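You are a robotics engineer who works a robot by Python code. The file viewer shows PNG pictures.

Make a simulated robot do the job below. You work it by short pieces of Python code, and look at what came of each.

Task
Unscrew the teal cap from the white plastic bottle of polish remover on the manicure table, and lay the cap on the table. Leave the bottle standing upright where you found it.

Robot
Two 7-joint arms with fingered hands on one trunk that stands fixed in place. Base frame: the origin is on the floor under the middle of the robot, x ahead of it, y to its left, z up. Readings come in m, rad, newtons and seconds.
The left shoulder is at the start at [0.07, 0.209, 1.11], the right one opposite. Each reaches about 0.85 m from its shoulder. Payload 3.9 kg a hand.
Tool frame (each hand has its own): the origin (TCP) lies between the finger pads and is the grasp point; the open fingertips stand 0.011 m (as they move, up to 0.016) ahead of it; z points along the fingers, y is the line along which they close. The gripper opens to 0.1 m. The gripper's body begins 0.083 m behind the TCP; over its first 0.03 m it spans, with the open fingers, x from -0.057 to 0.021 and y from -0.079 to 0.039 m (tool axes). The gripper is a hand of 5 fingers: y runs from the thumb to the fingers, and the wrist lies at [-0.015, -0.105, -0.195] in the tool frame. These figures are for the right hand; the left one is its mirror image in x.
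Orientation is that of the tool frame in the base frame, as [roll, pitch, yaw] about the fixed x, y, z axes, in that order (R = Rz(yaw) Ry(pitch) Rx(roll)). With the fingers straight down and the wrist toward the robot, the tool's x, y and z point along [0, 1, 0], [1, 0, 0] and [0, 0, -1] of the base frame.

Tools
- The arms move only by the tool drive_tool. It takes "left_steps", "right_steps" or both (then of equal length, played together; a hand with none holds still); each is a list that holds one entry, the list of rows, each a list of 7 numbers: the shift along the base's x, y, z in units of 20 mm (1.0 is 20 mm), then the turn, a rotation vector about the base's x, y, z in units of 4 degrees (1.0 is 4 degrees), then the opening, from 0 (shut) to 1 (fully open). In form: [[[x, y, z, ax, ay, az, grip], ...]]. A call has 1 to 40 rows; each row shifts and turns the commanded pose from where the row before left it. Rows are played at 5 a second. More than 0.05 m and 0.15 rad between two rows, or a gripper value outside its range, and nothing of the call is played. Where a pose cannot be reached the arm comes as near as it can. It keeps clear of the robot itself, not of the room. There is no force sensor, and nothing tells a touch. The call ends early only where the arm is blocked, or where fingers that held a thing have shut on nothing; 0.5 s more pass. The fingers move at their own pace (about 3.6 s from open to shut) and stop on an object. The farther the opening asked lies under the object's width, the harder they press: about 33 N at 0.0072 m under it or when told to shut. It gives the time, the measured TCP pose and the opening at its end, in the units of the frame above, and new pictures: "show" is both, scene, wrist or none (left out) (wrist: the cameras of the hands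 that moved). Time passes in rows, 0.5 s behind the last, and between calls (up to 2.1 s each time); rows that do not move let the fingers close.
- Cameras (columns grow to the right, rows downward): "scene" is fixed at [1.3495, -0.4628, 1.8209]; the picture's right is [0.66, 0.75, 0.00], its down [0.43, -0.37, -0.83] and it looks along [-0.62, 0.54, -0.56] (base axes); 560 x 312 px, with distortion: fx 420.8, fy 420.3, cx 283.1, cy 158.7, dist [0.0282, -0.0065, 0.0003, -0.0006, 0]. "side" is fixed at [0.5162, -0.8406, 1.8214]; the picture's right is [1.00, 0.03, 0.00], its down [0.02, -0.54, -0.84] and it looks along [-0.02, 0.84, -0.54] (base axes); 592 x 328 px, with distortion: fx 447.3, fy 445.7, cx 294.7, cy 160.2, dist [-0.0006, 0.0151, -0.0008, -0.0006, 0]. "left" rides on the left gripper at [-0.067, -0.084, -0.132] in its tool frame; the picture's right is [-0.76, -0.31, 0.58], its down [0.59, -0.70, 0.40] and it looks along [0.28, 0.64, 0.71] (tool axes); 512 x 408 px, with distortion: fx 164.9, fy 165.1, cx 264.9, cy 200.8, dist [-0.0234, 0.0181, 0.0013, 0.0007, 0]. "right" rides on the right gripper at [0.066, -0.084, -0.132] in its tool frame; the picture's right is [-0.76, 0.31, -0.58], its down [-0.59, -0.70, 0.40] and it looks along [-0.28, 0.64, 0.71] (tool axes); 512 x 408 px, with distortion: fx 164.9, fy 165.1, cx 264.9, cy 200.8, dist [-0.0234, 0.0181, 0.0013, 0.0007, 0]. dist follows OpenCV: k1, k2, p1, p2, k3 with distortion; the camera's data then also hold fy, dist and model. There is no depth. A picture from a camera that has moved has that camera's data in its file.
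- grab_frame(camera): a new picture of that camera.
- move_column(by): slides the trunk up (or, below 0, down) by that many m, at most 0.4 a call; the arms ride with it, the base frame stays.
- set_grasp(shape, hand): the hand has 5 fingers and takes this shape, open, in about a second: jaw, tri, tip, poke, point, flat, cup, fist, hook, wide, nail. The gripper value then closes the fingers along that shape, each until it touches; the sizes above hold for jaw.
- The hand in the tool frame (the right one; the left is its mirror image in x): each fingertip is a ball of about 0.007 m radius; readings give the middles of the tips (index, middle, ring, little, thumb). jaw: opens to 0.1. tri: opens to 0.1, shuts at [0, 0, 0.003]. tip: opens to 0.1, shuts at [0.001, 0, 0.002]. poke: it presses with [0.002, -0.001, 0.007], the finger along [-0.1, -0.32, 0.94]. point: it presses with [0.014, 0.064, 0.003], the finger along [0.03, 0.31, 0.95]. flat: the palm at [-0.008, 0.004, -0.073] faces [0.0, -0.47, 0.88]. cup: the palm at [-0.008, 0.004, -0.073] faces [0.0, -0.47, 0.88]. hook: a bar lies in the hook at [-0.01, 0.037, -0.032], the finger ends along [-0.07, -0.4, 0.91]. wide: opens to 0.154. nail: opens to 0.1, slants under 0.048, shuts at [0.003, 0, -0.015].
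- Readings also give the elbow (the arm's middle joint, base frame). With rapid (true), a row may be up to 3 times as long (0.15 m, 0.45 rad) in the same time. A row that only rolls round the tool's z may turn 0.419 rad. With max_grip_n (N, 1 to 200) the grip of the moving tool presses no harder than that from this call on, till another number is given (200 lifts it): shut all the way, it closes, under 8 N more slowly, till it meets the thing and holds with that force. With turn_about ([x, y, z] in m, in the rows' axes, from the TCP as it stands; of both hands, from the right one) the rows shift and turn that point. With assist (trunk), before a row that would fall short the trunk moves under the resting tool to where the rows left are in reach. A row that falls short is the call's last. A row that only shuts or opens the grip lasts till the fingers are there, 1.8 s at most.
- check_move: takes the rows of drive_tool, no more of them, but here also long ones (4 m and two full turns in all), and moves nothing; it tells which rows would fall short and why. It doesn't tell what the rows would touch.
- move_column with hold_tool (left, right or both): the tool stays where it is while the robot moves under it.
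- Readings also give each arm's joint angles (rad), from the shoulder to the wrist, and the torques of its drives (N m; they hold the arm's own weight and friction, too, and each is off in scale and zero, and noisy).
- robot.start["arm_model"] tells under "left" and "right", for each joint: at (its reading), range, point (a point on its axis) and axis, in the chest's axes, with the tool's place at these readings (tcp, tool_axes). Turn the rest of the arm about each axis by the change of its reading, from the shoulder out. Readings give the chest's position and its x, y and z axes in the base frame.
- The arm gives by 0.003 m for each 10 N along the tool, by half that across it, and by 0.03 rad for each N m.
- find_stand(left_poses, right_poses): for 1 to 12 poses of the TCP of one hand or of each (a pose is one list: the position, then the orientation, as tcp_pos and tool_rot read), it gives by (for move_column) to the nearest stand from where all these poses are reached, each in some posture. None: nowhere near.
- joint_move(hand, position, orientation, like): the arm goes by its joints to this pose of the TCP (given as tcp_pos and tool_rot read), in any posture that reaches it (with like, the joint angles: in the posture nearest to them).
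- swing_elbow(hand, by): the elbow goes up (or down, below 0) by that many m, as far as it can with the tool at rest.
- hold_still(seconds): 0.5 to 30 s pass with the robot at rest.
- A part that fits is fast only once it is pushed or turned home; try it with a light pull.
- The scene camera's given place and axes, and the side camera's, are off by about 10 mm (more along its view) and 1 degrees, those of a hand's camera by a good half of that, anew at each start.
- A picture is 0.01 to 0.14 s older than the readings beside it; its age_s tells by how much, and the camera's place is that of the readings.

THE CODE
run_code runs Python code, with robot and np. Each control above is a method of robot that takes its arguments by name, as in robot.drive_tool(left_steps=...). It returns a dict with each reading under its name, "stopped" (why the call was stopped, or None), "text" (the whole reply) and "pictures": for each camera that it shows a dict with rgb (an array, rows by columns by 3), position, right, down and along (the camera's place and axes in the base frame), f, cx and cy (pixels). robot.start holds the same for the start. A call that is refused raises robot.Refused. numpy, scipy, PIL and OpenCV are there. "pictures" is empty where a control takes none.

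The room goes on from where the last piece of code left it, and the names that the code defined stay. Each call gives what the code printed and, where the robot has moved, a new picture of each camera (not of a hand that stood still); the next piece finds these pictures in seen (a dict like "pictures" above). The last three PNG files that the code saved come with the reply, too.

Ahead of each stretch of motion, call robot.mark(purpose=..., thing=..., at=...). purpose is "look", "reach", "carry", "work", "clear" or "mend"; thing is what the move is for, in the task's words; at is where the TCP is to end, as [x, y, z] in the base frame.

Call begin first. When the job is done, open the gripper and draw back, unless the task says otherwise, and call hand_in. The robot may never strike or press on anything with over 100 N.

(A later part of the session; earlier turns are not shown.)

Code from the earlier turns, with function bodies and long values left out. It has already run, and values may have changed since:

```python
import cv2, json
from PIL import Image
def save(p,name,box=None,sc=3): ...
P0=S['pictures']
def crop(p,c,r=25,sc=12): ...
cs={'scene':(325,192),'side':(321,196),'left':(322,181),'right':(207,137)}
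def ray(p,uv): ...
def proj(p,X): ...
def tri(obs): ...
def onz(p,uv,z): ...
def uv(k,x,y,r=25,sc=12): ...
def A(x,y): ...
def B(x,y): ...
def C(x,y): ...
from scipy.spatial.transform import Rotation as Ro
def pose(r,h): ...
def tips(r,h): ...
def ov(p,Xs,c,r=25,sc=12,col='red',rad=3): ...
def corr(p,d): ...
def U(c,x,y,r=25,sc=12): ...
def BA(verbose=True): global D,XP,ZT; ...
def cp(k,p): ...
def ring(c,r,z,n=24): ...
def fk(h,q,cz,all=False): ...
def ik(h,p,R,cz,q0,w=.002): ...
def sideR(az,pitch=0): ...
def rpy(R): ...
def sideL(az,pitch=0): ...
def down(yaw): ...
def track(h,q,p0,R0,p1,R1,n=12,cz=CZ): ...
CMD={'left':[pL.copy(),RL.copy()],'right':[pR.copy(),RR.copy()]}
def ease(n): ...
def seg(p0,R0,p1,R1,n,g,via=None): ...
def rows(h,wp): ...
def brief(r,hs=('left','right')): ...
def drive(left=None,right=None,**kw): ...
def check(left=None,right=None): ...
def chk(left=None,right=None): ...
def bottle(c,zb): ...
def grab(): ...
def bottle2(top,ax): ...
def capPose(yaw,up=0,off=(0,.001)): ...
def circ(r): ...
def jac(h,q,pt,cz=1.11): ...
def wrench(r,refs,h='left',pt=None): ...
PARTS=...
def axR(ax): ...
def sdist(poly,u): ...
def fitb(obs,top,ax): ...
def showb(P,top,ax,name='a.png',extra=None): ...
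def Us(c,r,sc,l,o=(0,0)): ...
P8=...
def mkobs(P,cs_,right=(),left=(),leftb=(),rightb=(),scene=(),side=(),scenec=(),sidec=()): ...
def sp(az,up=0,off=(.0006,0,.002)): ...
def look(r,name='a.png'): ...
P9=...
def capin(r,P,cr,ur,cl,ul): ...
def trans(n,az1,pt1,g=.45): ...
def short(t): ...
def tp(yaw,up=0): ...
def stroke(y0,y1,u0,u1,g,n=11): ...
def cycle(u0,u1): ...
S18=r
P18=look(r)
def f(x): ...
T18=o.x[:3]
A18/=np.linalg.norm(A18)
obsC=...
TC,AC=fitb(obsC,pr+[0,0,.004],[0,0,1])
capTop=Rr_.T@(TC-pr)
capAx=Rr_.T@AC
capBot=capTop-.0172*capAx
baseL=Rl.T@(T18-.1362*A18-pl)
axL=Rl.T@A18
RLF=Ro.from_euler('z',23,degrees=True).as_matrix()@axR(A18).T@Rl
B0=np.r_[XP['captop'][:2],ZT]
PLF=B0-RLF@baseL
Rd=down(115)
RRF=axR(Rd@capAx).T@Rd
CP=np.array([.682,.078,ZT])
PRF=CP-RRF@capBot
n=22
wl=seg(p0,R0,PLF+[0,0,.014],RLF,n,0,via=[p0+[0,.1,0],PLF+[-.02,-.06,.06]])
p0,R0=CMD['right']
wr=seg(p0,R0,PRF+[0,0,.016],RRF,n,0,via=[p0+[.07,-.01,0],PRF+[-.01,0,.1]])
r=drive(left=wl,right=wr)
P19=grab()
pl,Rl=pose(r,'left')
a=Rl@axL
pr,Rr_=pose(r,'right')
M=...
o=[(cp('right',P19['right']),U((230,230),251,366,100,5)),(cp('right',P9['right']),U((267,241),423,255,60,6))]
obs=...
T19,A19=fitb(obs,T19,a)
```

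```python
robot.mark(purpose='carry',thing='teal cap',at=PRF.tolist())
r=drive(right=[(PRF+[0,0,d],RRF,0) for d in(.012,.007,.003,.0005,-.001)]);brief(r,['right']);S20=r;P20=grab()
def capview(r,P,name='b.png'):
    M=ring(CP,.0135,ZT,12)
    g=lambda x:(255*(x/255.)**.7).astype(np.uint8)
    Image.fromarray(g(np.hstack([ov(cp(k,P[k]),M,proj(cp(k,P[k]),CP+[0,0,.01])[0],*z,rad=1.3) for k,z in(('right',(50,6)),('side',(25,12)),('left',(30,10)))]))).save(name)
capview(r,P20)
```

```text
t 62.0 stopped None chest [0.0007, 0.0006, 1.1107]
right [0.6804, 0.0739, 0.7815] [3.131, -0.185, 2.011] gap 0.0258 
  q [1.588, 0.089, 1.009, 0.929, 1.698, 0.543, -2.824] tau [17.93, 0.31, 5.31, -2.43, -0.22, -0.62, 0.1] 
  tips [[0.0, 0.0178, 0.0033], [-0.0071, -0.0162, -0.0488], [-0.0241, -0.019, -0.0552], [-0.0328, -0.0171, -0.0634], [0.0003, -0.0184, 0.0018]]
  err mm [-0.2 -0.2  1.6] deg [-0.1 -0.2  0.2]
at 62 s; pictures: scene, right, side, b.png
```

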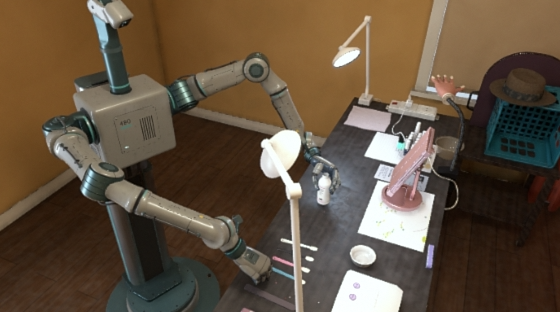

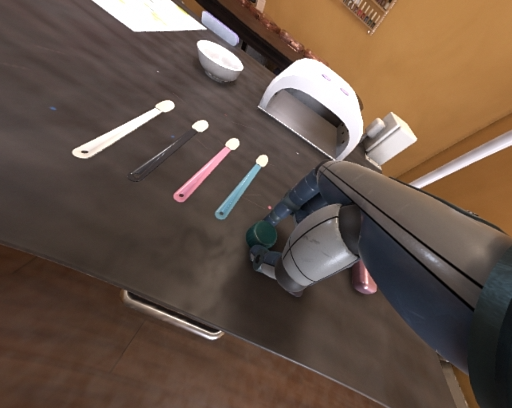

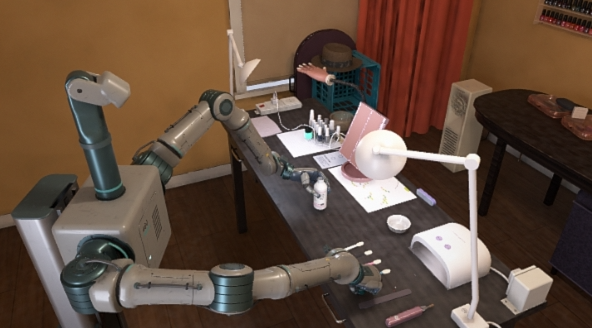

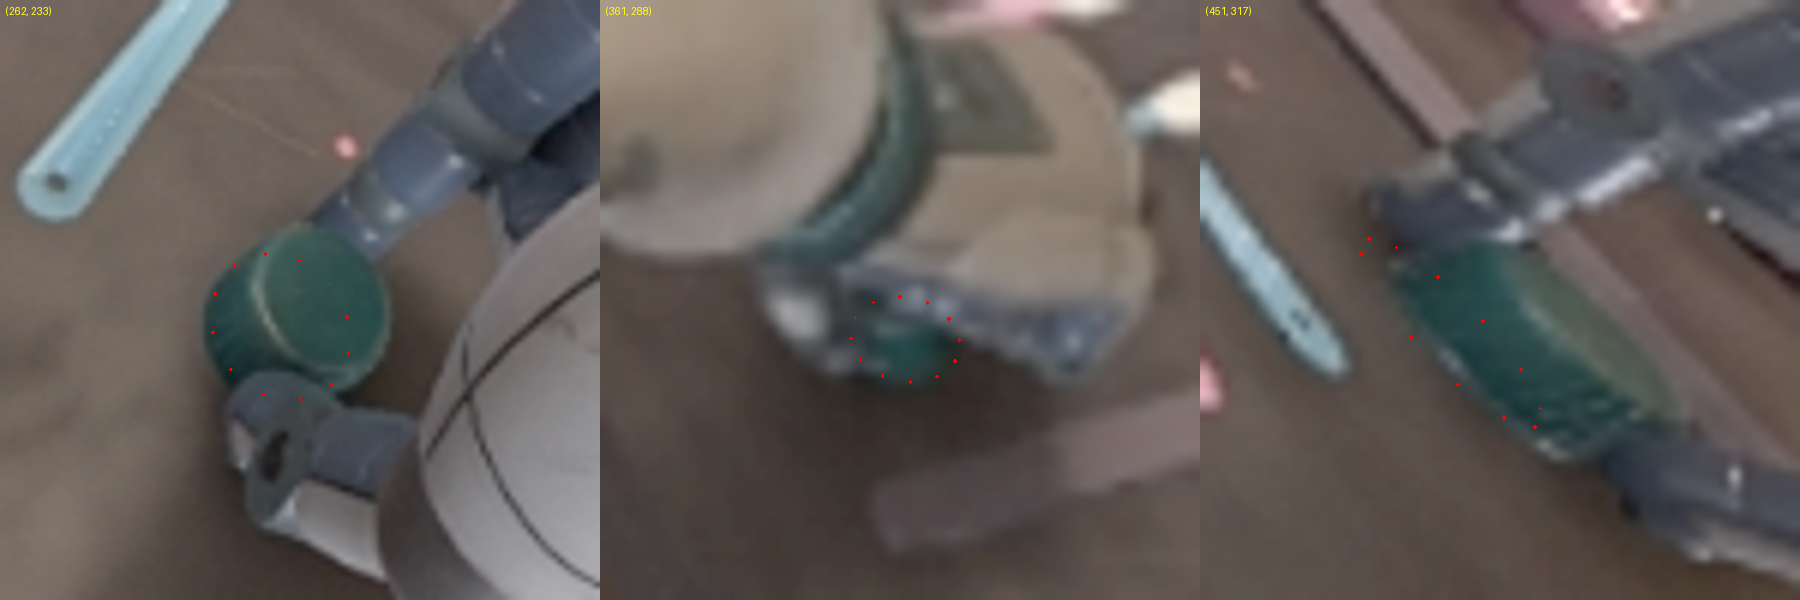

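```python
RB=np.array([.53,-.02,.93])
robot.mark(purpose='clear',thing='teal cap',at=RB.tolist())
pd=PRF+[0,0,-.002]
r=drive(right=[(pd,RRF,0),(pd,RRF,.3),(pd,RRF,.46)]);brief(r,['right']);capview(r,grab(),'c.png')
PLD=PLF+[.001,0,-.003]
robot.mark(purpose='carry',thing='white plastic bottle of polish remover',at=PLD.tolist())
n=11
wr=seg(pd,RRF,RB,RRF,n,.46,via=[pd+[0,0,.06],pd+[-.03,-.02,.12]])
wr=[(p,R,.46 if i<3 else 1) for i,(p,R,g) in enumerate(wr)]
p0,R0=CMD['left'];wl=[(p0+(PLD-p0)*s,RLF,0) for s in(.08,.22,.38,.53,.66,.77,.86,.93,.97,1,1)]
t=chk(left=wl,right=wr);print(t);assert 'every row' in t
r=drive(left=wl,right=wr);brief(r);S21=r;P21=grab()
capview(r,P21)
def cmpb(Ps,name='a.png'):
    Image.fromarray(np.vstack([np.hstack([crop(P[k],cs[k],25,10) for P in Ps]) for k in('scene','side')]+[np.hstack([crop(P['left'],(265,240),62,4)[:, :500] if False else cv2.resize(crop(P['left'],(265,240),62,4),(500,500)) for P in Ps])])).save(name)
cmpb([P0,P19,P21])
```

```text
t 63.9 stopped None chest [0.0007, 0.0006, 1.1107]
right [0.6804, 0.0747, 0.7804] [3.131, -0.185, 2.011] gap 0.0468 
  q [1.587, 0.089, 1.009, 0.929, 1.698, 0.543, -2.826] tau [18.62, -0.32, 5.58, -2.68, -0.13, -0.54, 0.07] 
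  tips [[0.0003, 0.0298, 0.0034], [-0.0091, -0.0119, -0.0329], [-0.0242, -0.0158, -0.0416], [-0.0329, -0.016, -0.0523], [0.0005, -0.0309, 0.0033]]
  err mm [-0.2  0.6  1.5] deg [-0.1 -0.2  0.2]
every row is in reach
t 66.5 stopped None chest [0.0005, 0.0005, 1.1103]
left [0.5777, 0.4515, 0.8388] [3.062, 1.09, 2.158] gap 0.0312 
  q [2.21, 0.819, -0.337, 1.552, -1.58, 1.065, 1.354] tau [13.71, -7.95, 1.98, -4.2, 0.45, 1.09, -0.12] 
  tips [[-0.0063, 0.0187, 0.0033], [0.011, 0.0208, 0.0023], [0.0265, 0.0222, -0.0001], [0.0417, 0.0232, -0.0106], [-0.0016, -0.0264, 0.002]]
  err mm [-3.3  0.6  0.4] deg [ 0.1 -0.1 -0. ]
right [0.5284, -0.0202, 0.9312] [3.131, -0.188, 2.009] gap 0.1 
  q [2.285, 0.625, 0.798, 1.976, 1.419, 0.586, -2.318] tau [12.88, -0.96, 7.21, -3.72, -0.29, -0.42, 0.05] 
  tips [[-0.0004, 0.0556, -0.0003], [-0.0095, -0.0124, -0.032], [-0.0241, -0.0169, -0.0417], [-0.0329, -0.0165, -0.0492], [0.0001, -0.0587, 0.0031]]
  err mm [-1.6 -0.2  1.2] deg [ 0.  -0.1  0. ]
at 66 s; pictures: scene, right, left, side, c.png, b.png, a.png
```

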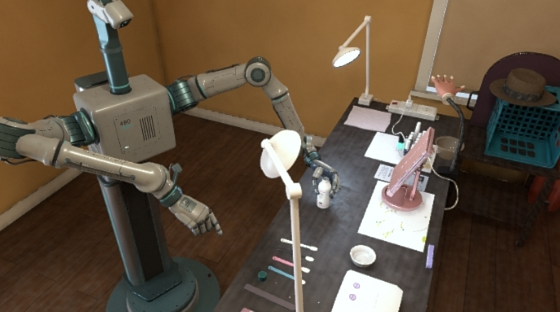

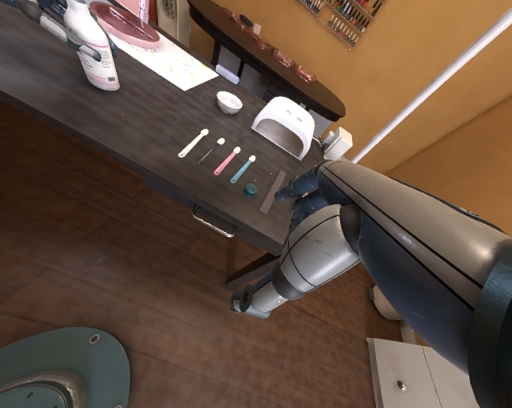

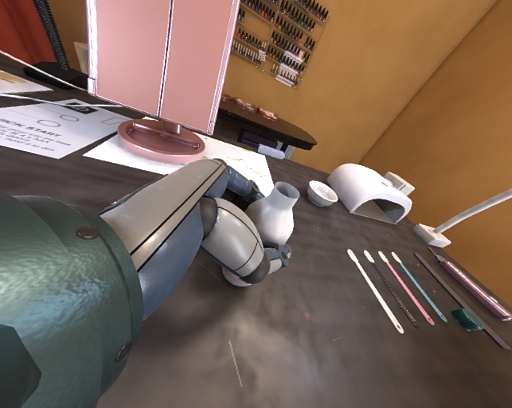

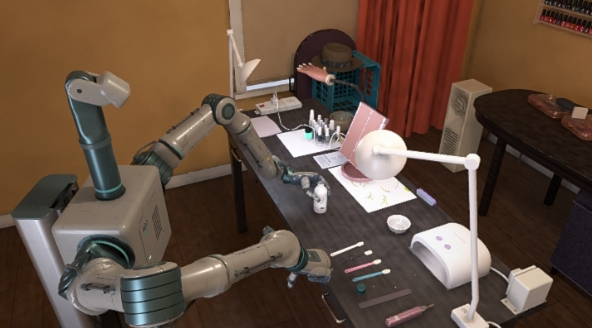

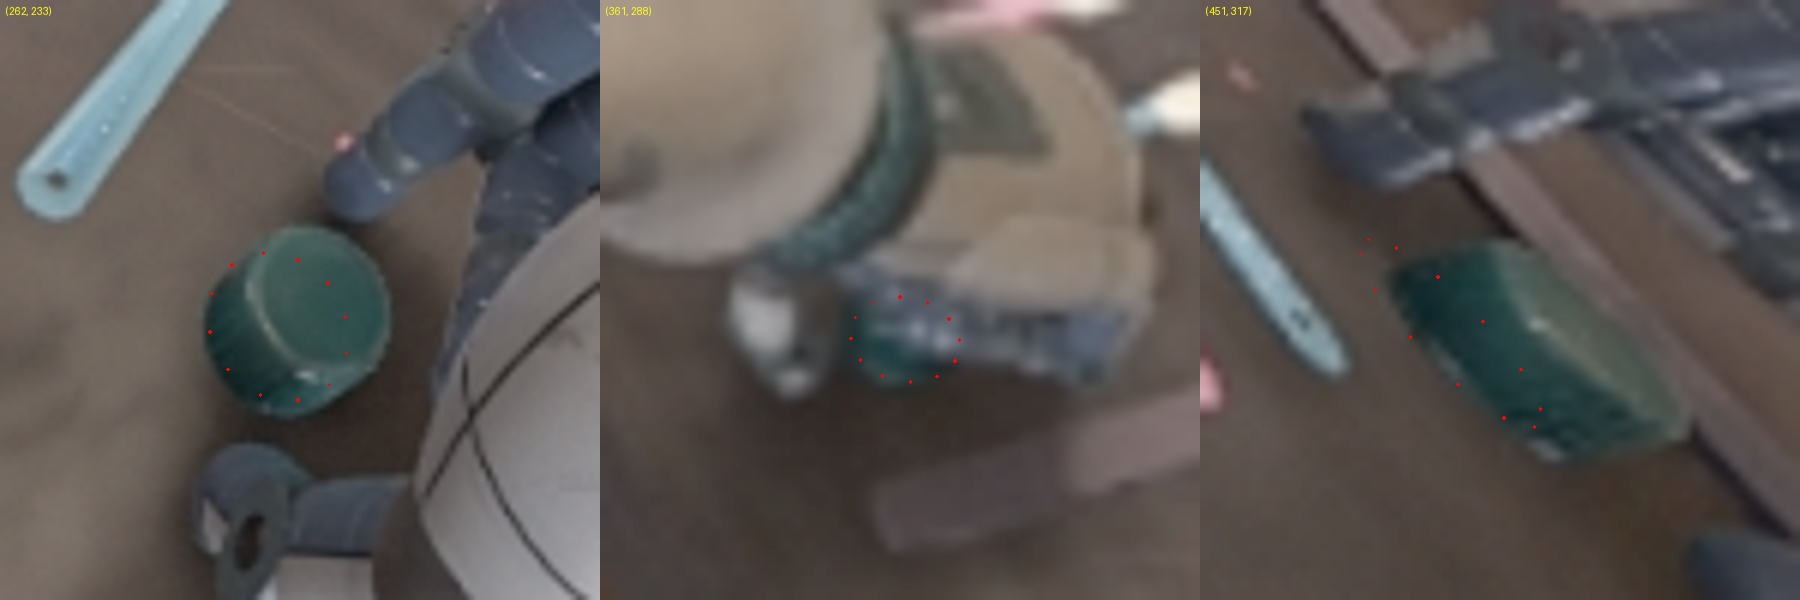

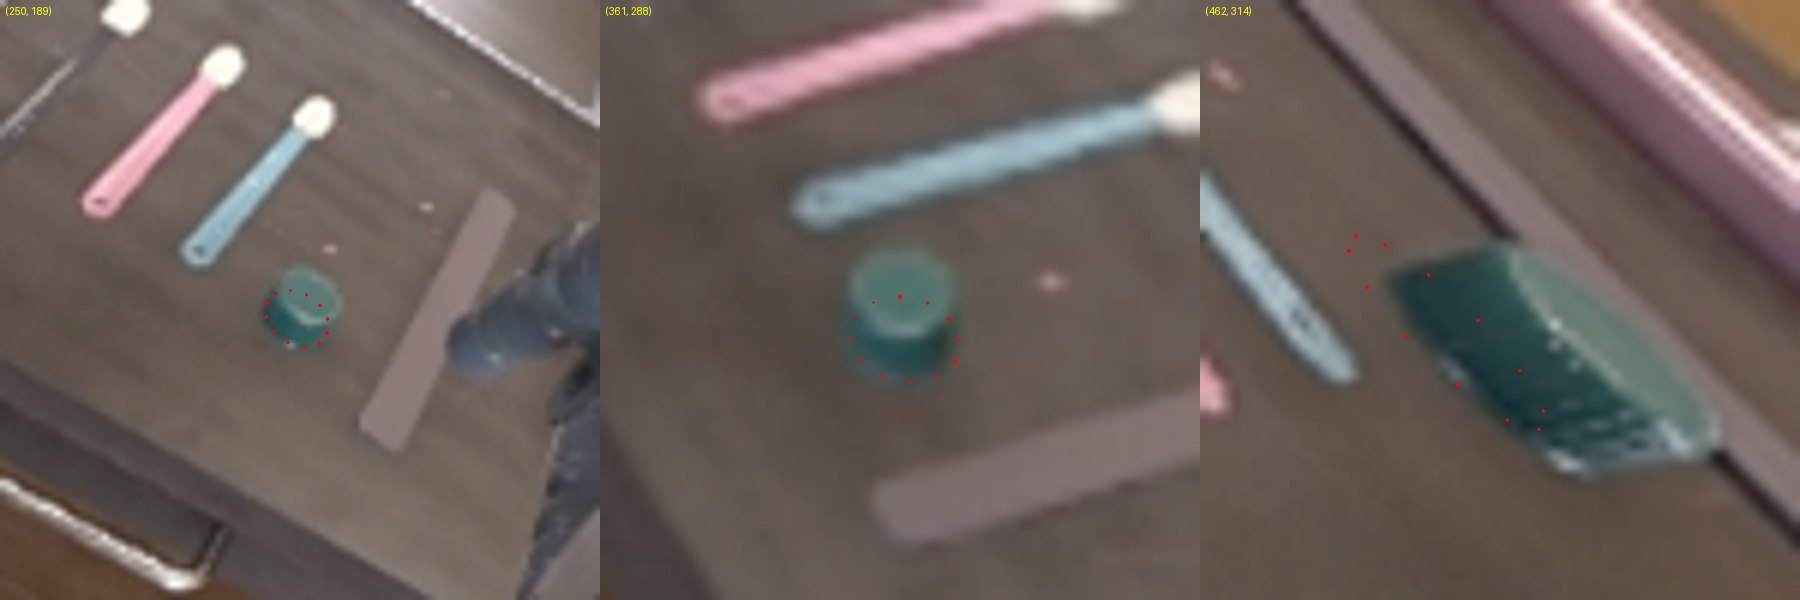

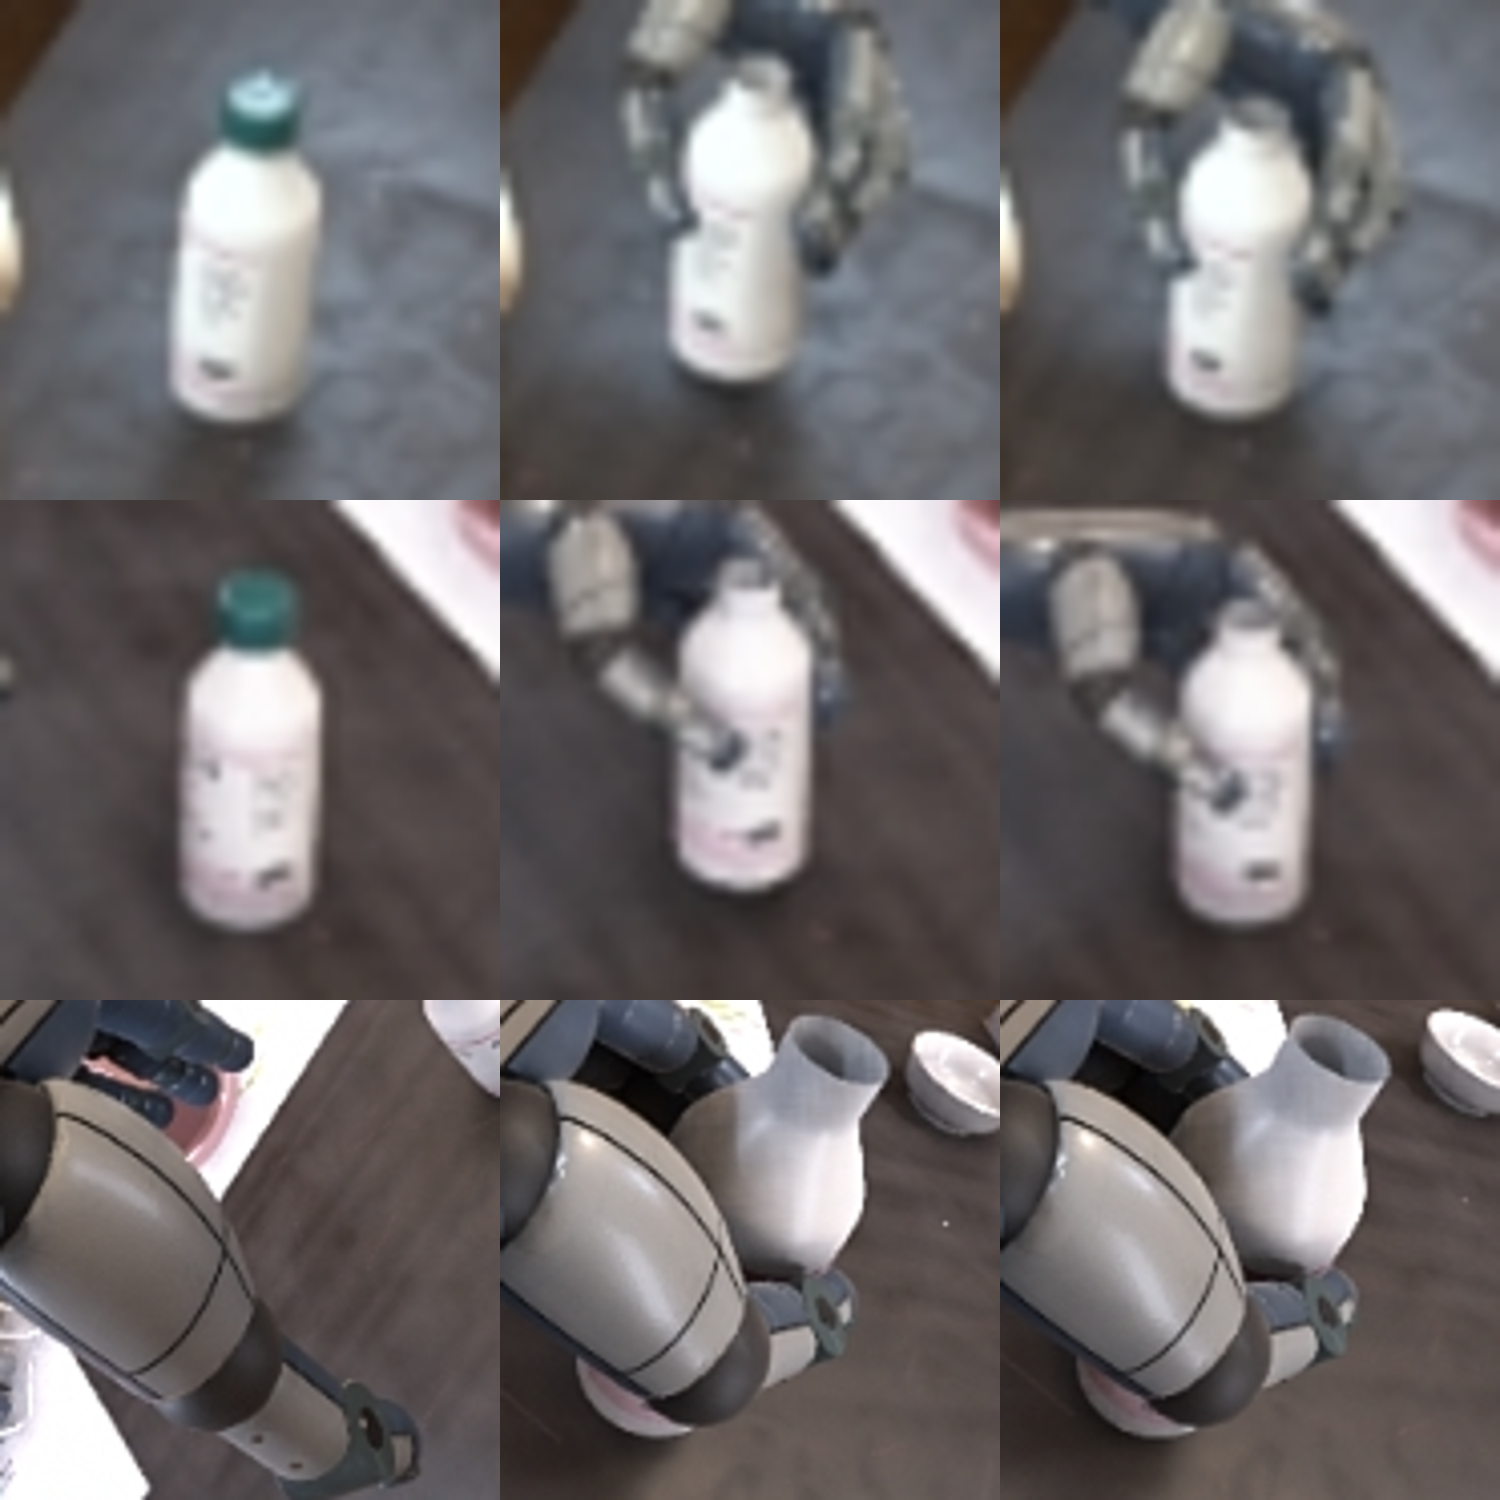

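```python
PLD2=PLD+[.002,0,-.0035]
robot.mark(purpose='carry',thing='white plastic bottle of polish remover',at=PLD2.tolist())
r=drive(left=[(PLD+[.002,0,-.0018],RLF,0),(PLD2,RLF,0)]);brief(r,['left']);S22=r;P22=grab()
cmpb([P0,P21,P22])
Image.fromarray(np.hstack([crop(P['right'],(95,50),50,7) for P in(P21,P22)])).save('b.png')
```

```text
t 67.2 stopped None chest [-0.0, -0.0011, 1.11]
left [0.5809, 0.4525, 0.8364] [3.056, 1.09, 2.151] gap 0.0313 
  q [2.19, 0.82, -0.325, 1.534, -1.58, 1.066, 1.358] tau [10.75, -6.64, 0.92, -2.85, 0.07, 0.24, -0.28] 
  tips [[-0.0069, 0.0191, 0.0027], [0.011, 0.0208, 0.0023], [0.0265, 0.0222, -0.0001], [0.0417, 0.0232, -0.0106], [-0.0023, -0.0257, 0.0022]]
  err mm [-2.1  1.6  1.5] deg [ 0.2 -0.2 -0.1]
at 67 s; pictures: scene, side, a.png, b.png
```

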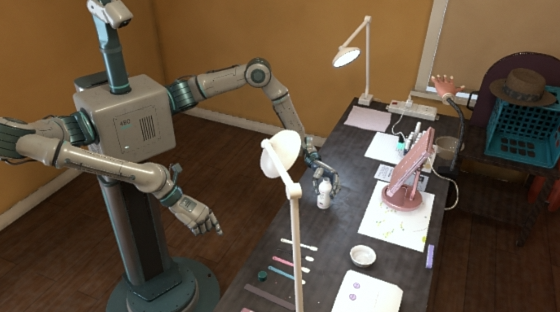

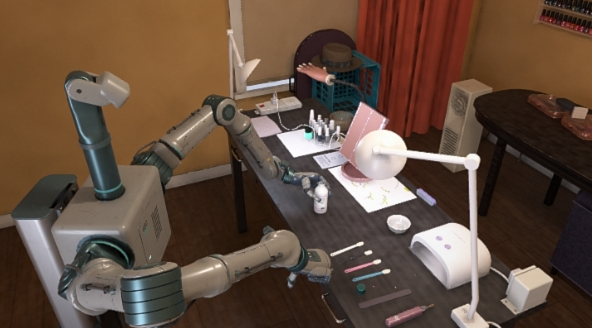

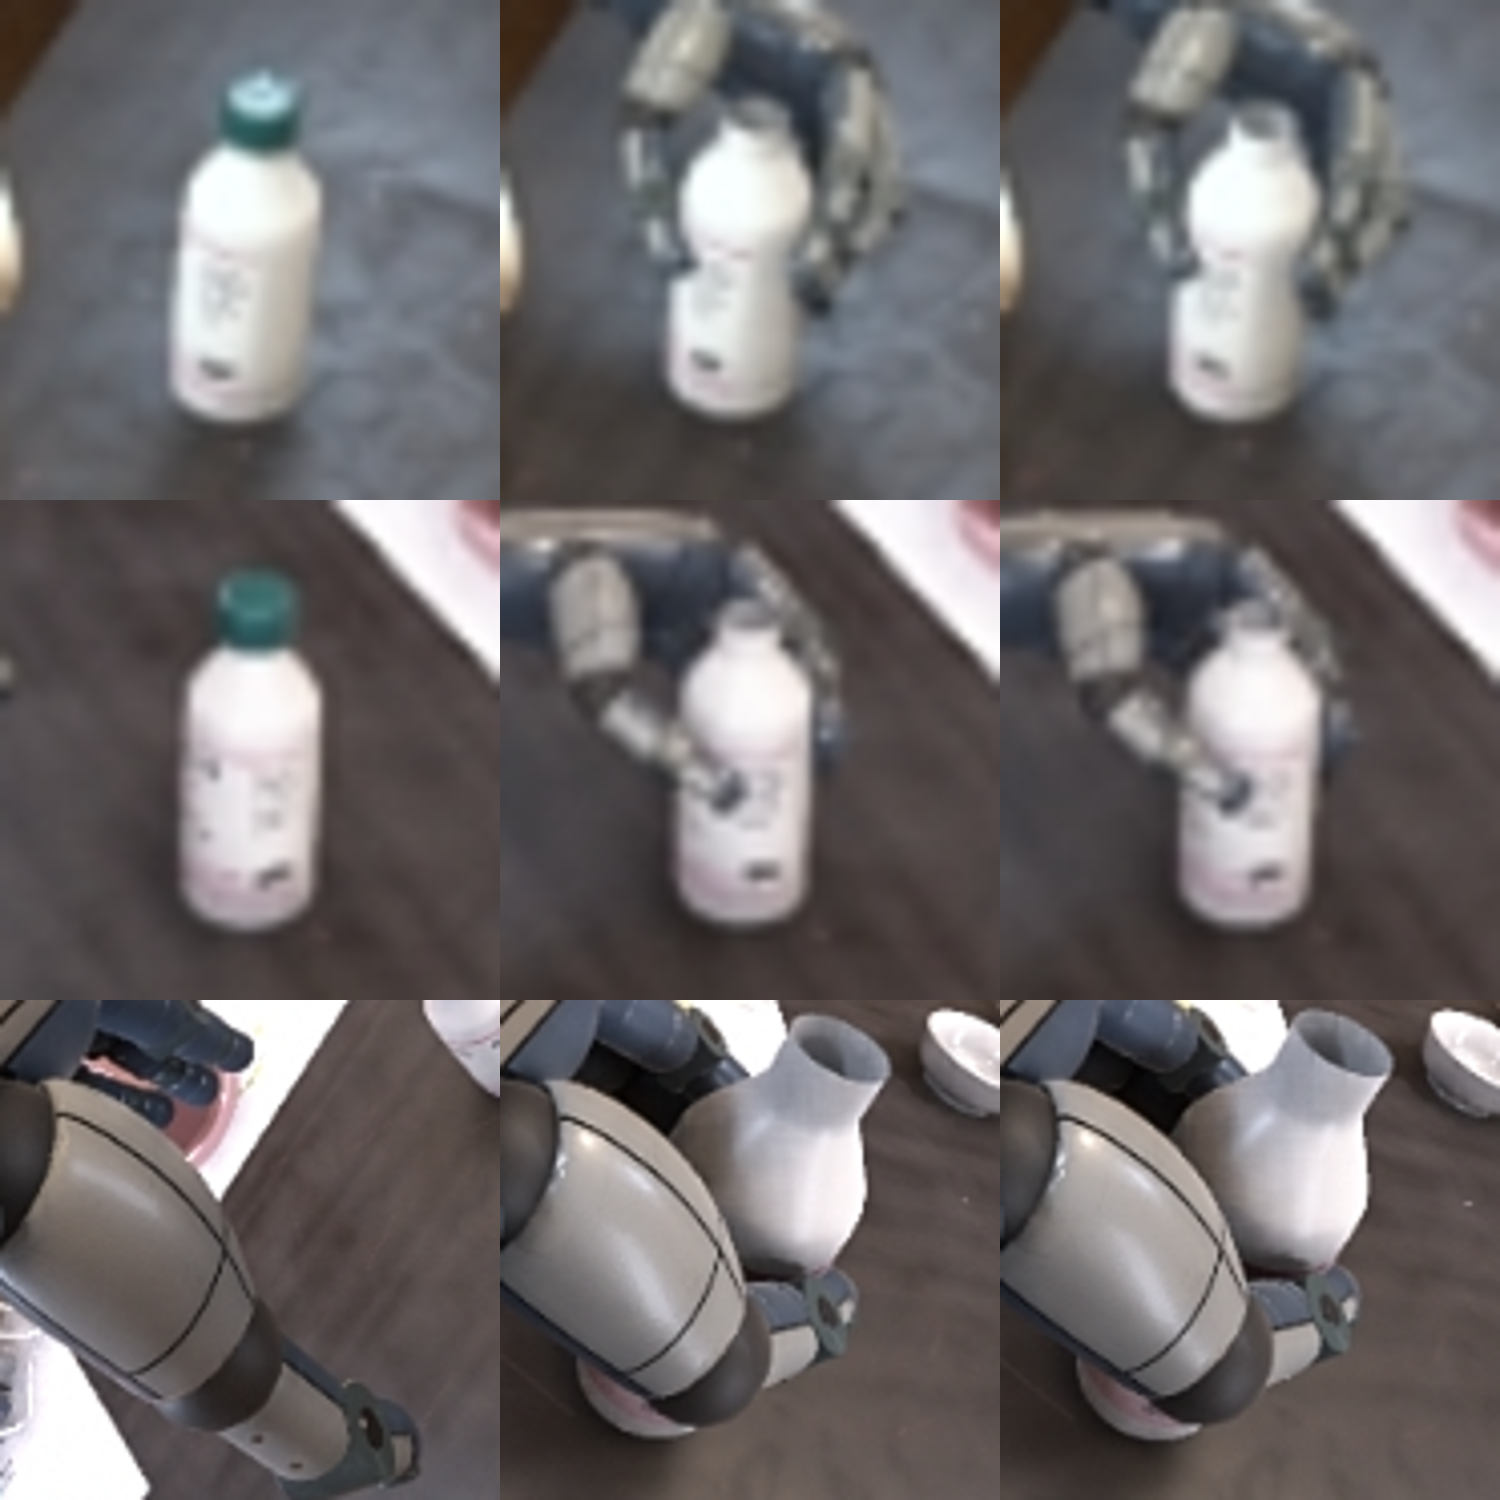

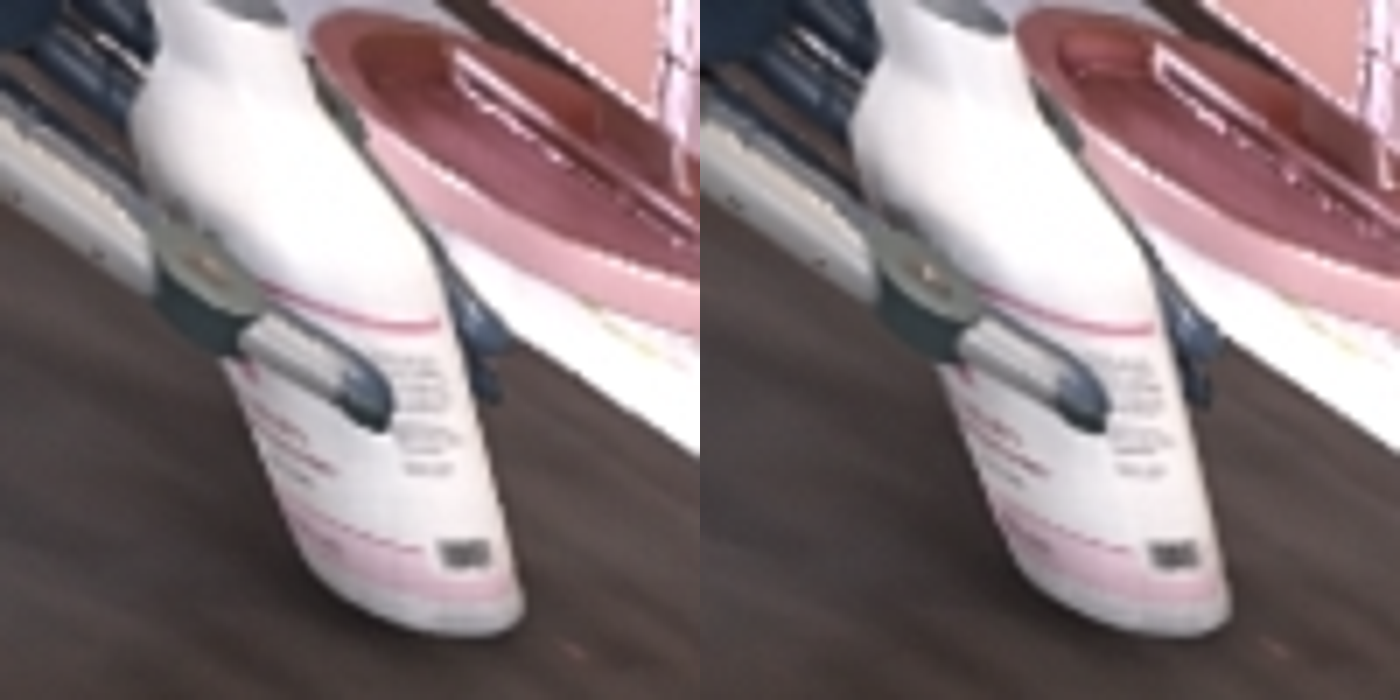

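```python
LB=PLD2-.15*RLF[:,2]+[0,0,.03]
robot.mark(purpose='clear',thing='white plastic bottle of polish remover',at=LB.tolist())
r=drive(left=[(PLD2,RLF,g) for g in(.34,.44,.54,.85)]);brief(r,['left']);P23=grab()
cmpb([P0,P22,P23])
Image.fromarray(np.hstack([crop(P['right'],(95,50),50,7) for P in(P22,P23)])).save('b.png')
wl=seg(PLD2,RLF,LB,RLF,10,1,via=[PLD2-.08*RLF[:,2]]);print(LB,chk(left=wl))
```

```text
t 69.2 stopped None chest [0.0005, -0.0008, 1.1099]
left [0.5804, 0.4532, 0.8363] [3.064, 1.087, 2.159] gap 0.0842 
  q [2.187, 0.82, -0.323, 1.534, -1.578, 1.065, 1.358] tau [12.37, -7.2, 2.07, -4.15, 0.26, 0.85, -0.16] 
  tips [[-0.0056, 0.0471, 0.0026], [0.0109, 0.0499, 0.0039], [0.0266, 0.0505, -0.0002], [0.0432, 0.0489, -0.017], [-0.0002, -0.0508, 0.0028]]
  err mm [-2.6  2.3  1.4] deg [ 0.2  0.  -0.1]
[0.4996 0.5547 0.934 ] every row is in reach
at 69 s; pictures: scene, left, side, a.png, b.png
```

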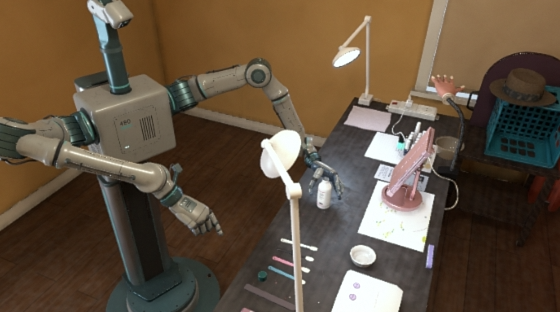

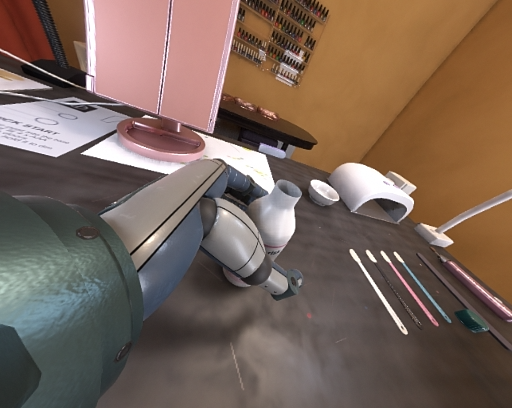

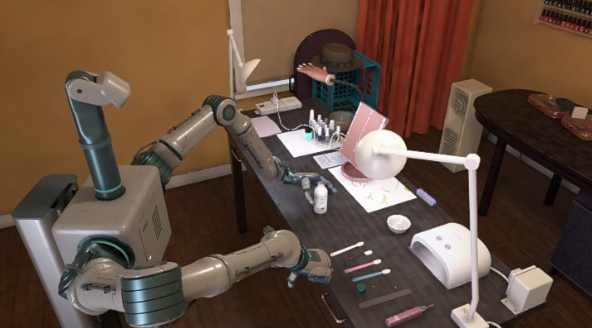

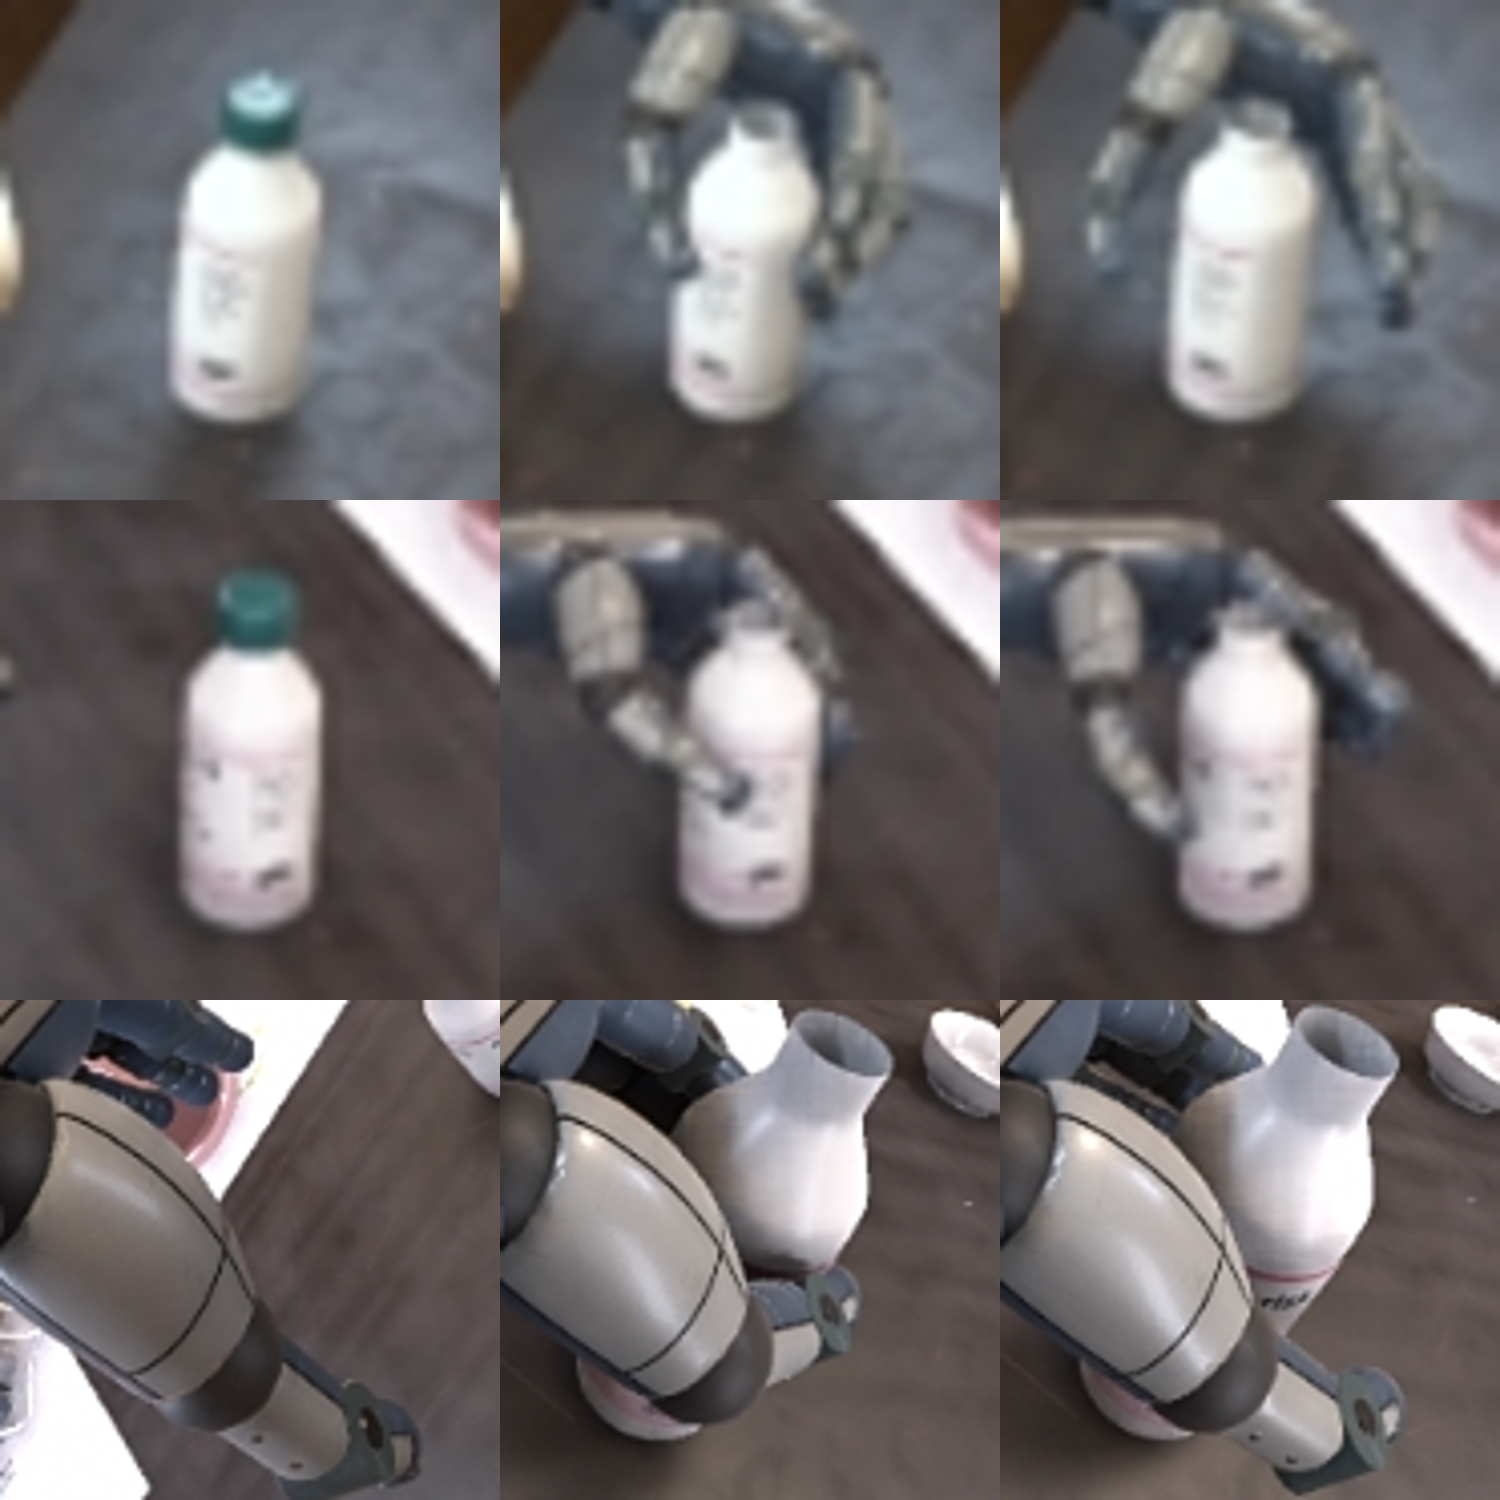

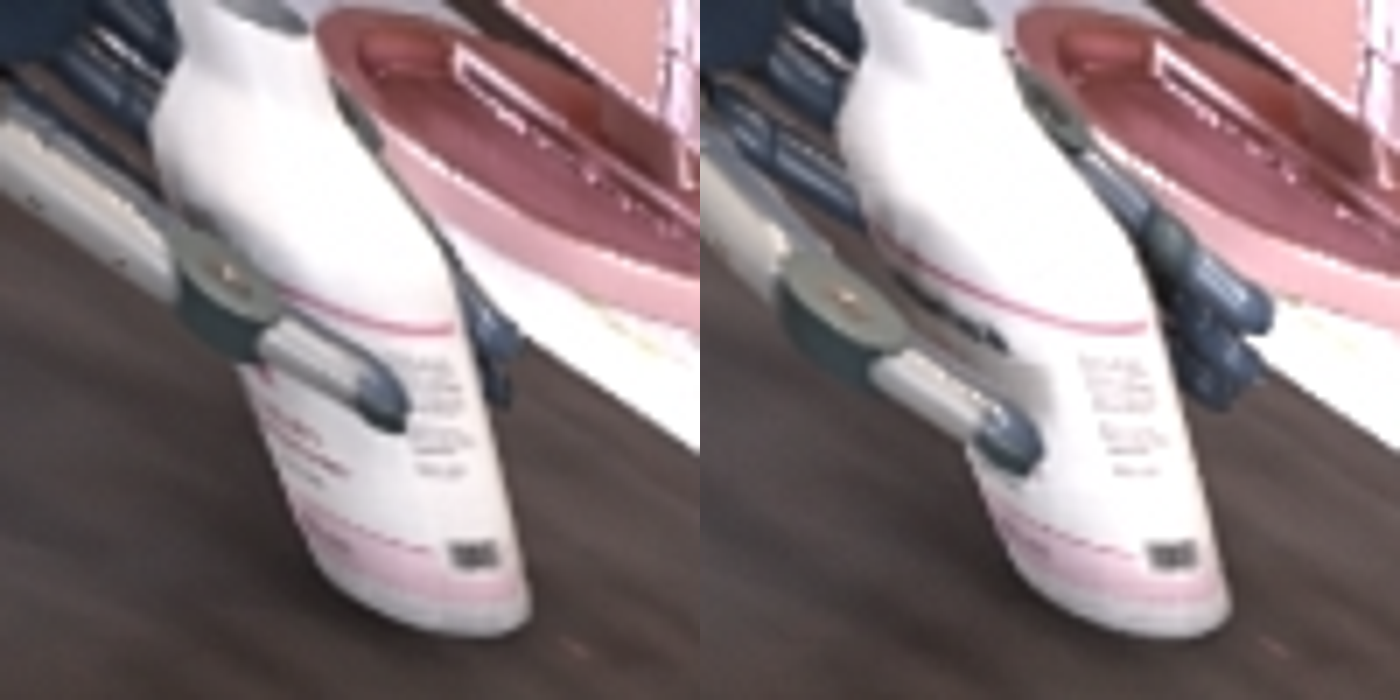

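```python
robot.mark(purpose='clear',thing='white plastic bottle of polish remover',at=LB.tolist())
r=drive(left=wl);brief(r,['left']);P24=grab()
g=lambda x:(255*(x/255.)**.75).astype(np.uint8)
im=np.vstack([np.hstack([cv2.resize(g(P[k]['rgb']),(980,546),interpolation=cv2.INTER_CUBIC) for P in(P0,P24)]) for k in('scene','side')])
Image.fromarray(im).save('a.png')
Image.fromarray(np.hstack([cv2.resize(g(P24[k]['rgb']),(973,775),interpolation=cv2.INTER_CUBIC) for k in('left','right')])).save('b.png')
Image.fromarray(np.vstack([np.hstack([crop(P[k],cs[k],25,10) for P in(P0,P24)]) for k in('scene','side')])).save('c.png')
```

```text
t 71.6 stopped None chest [0.0005, -0.0008, 1.1105]
left [0.4972, 0.5565, 0.9342] [3.065, 1.086, 2.16] gap 0.0999 
  q [2.517, 0.773, -0.822, 1.522, -1.911, 1.342, 1.581] tau [9.28, -11.5, 0.85, -5.43, 0.53, 0.88, -0.11] 
  tips [[-0.0064, 0.0553, -0.0002], [0.011, 0.057, 0.004], [0.0289, 0.0573, -0.0001], [0.0432, 0.0533, -0.021], [0.0004, -0.0581, 0.003]]
  err mm [-2.4  1.8  0.2] deg [ 0.2  0.1 -0.1]
at 72 s; pictures: scene, left, side, a.png, b.png, c.png
```

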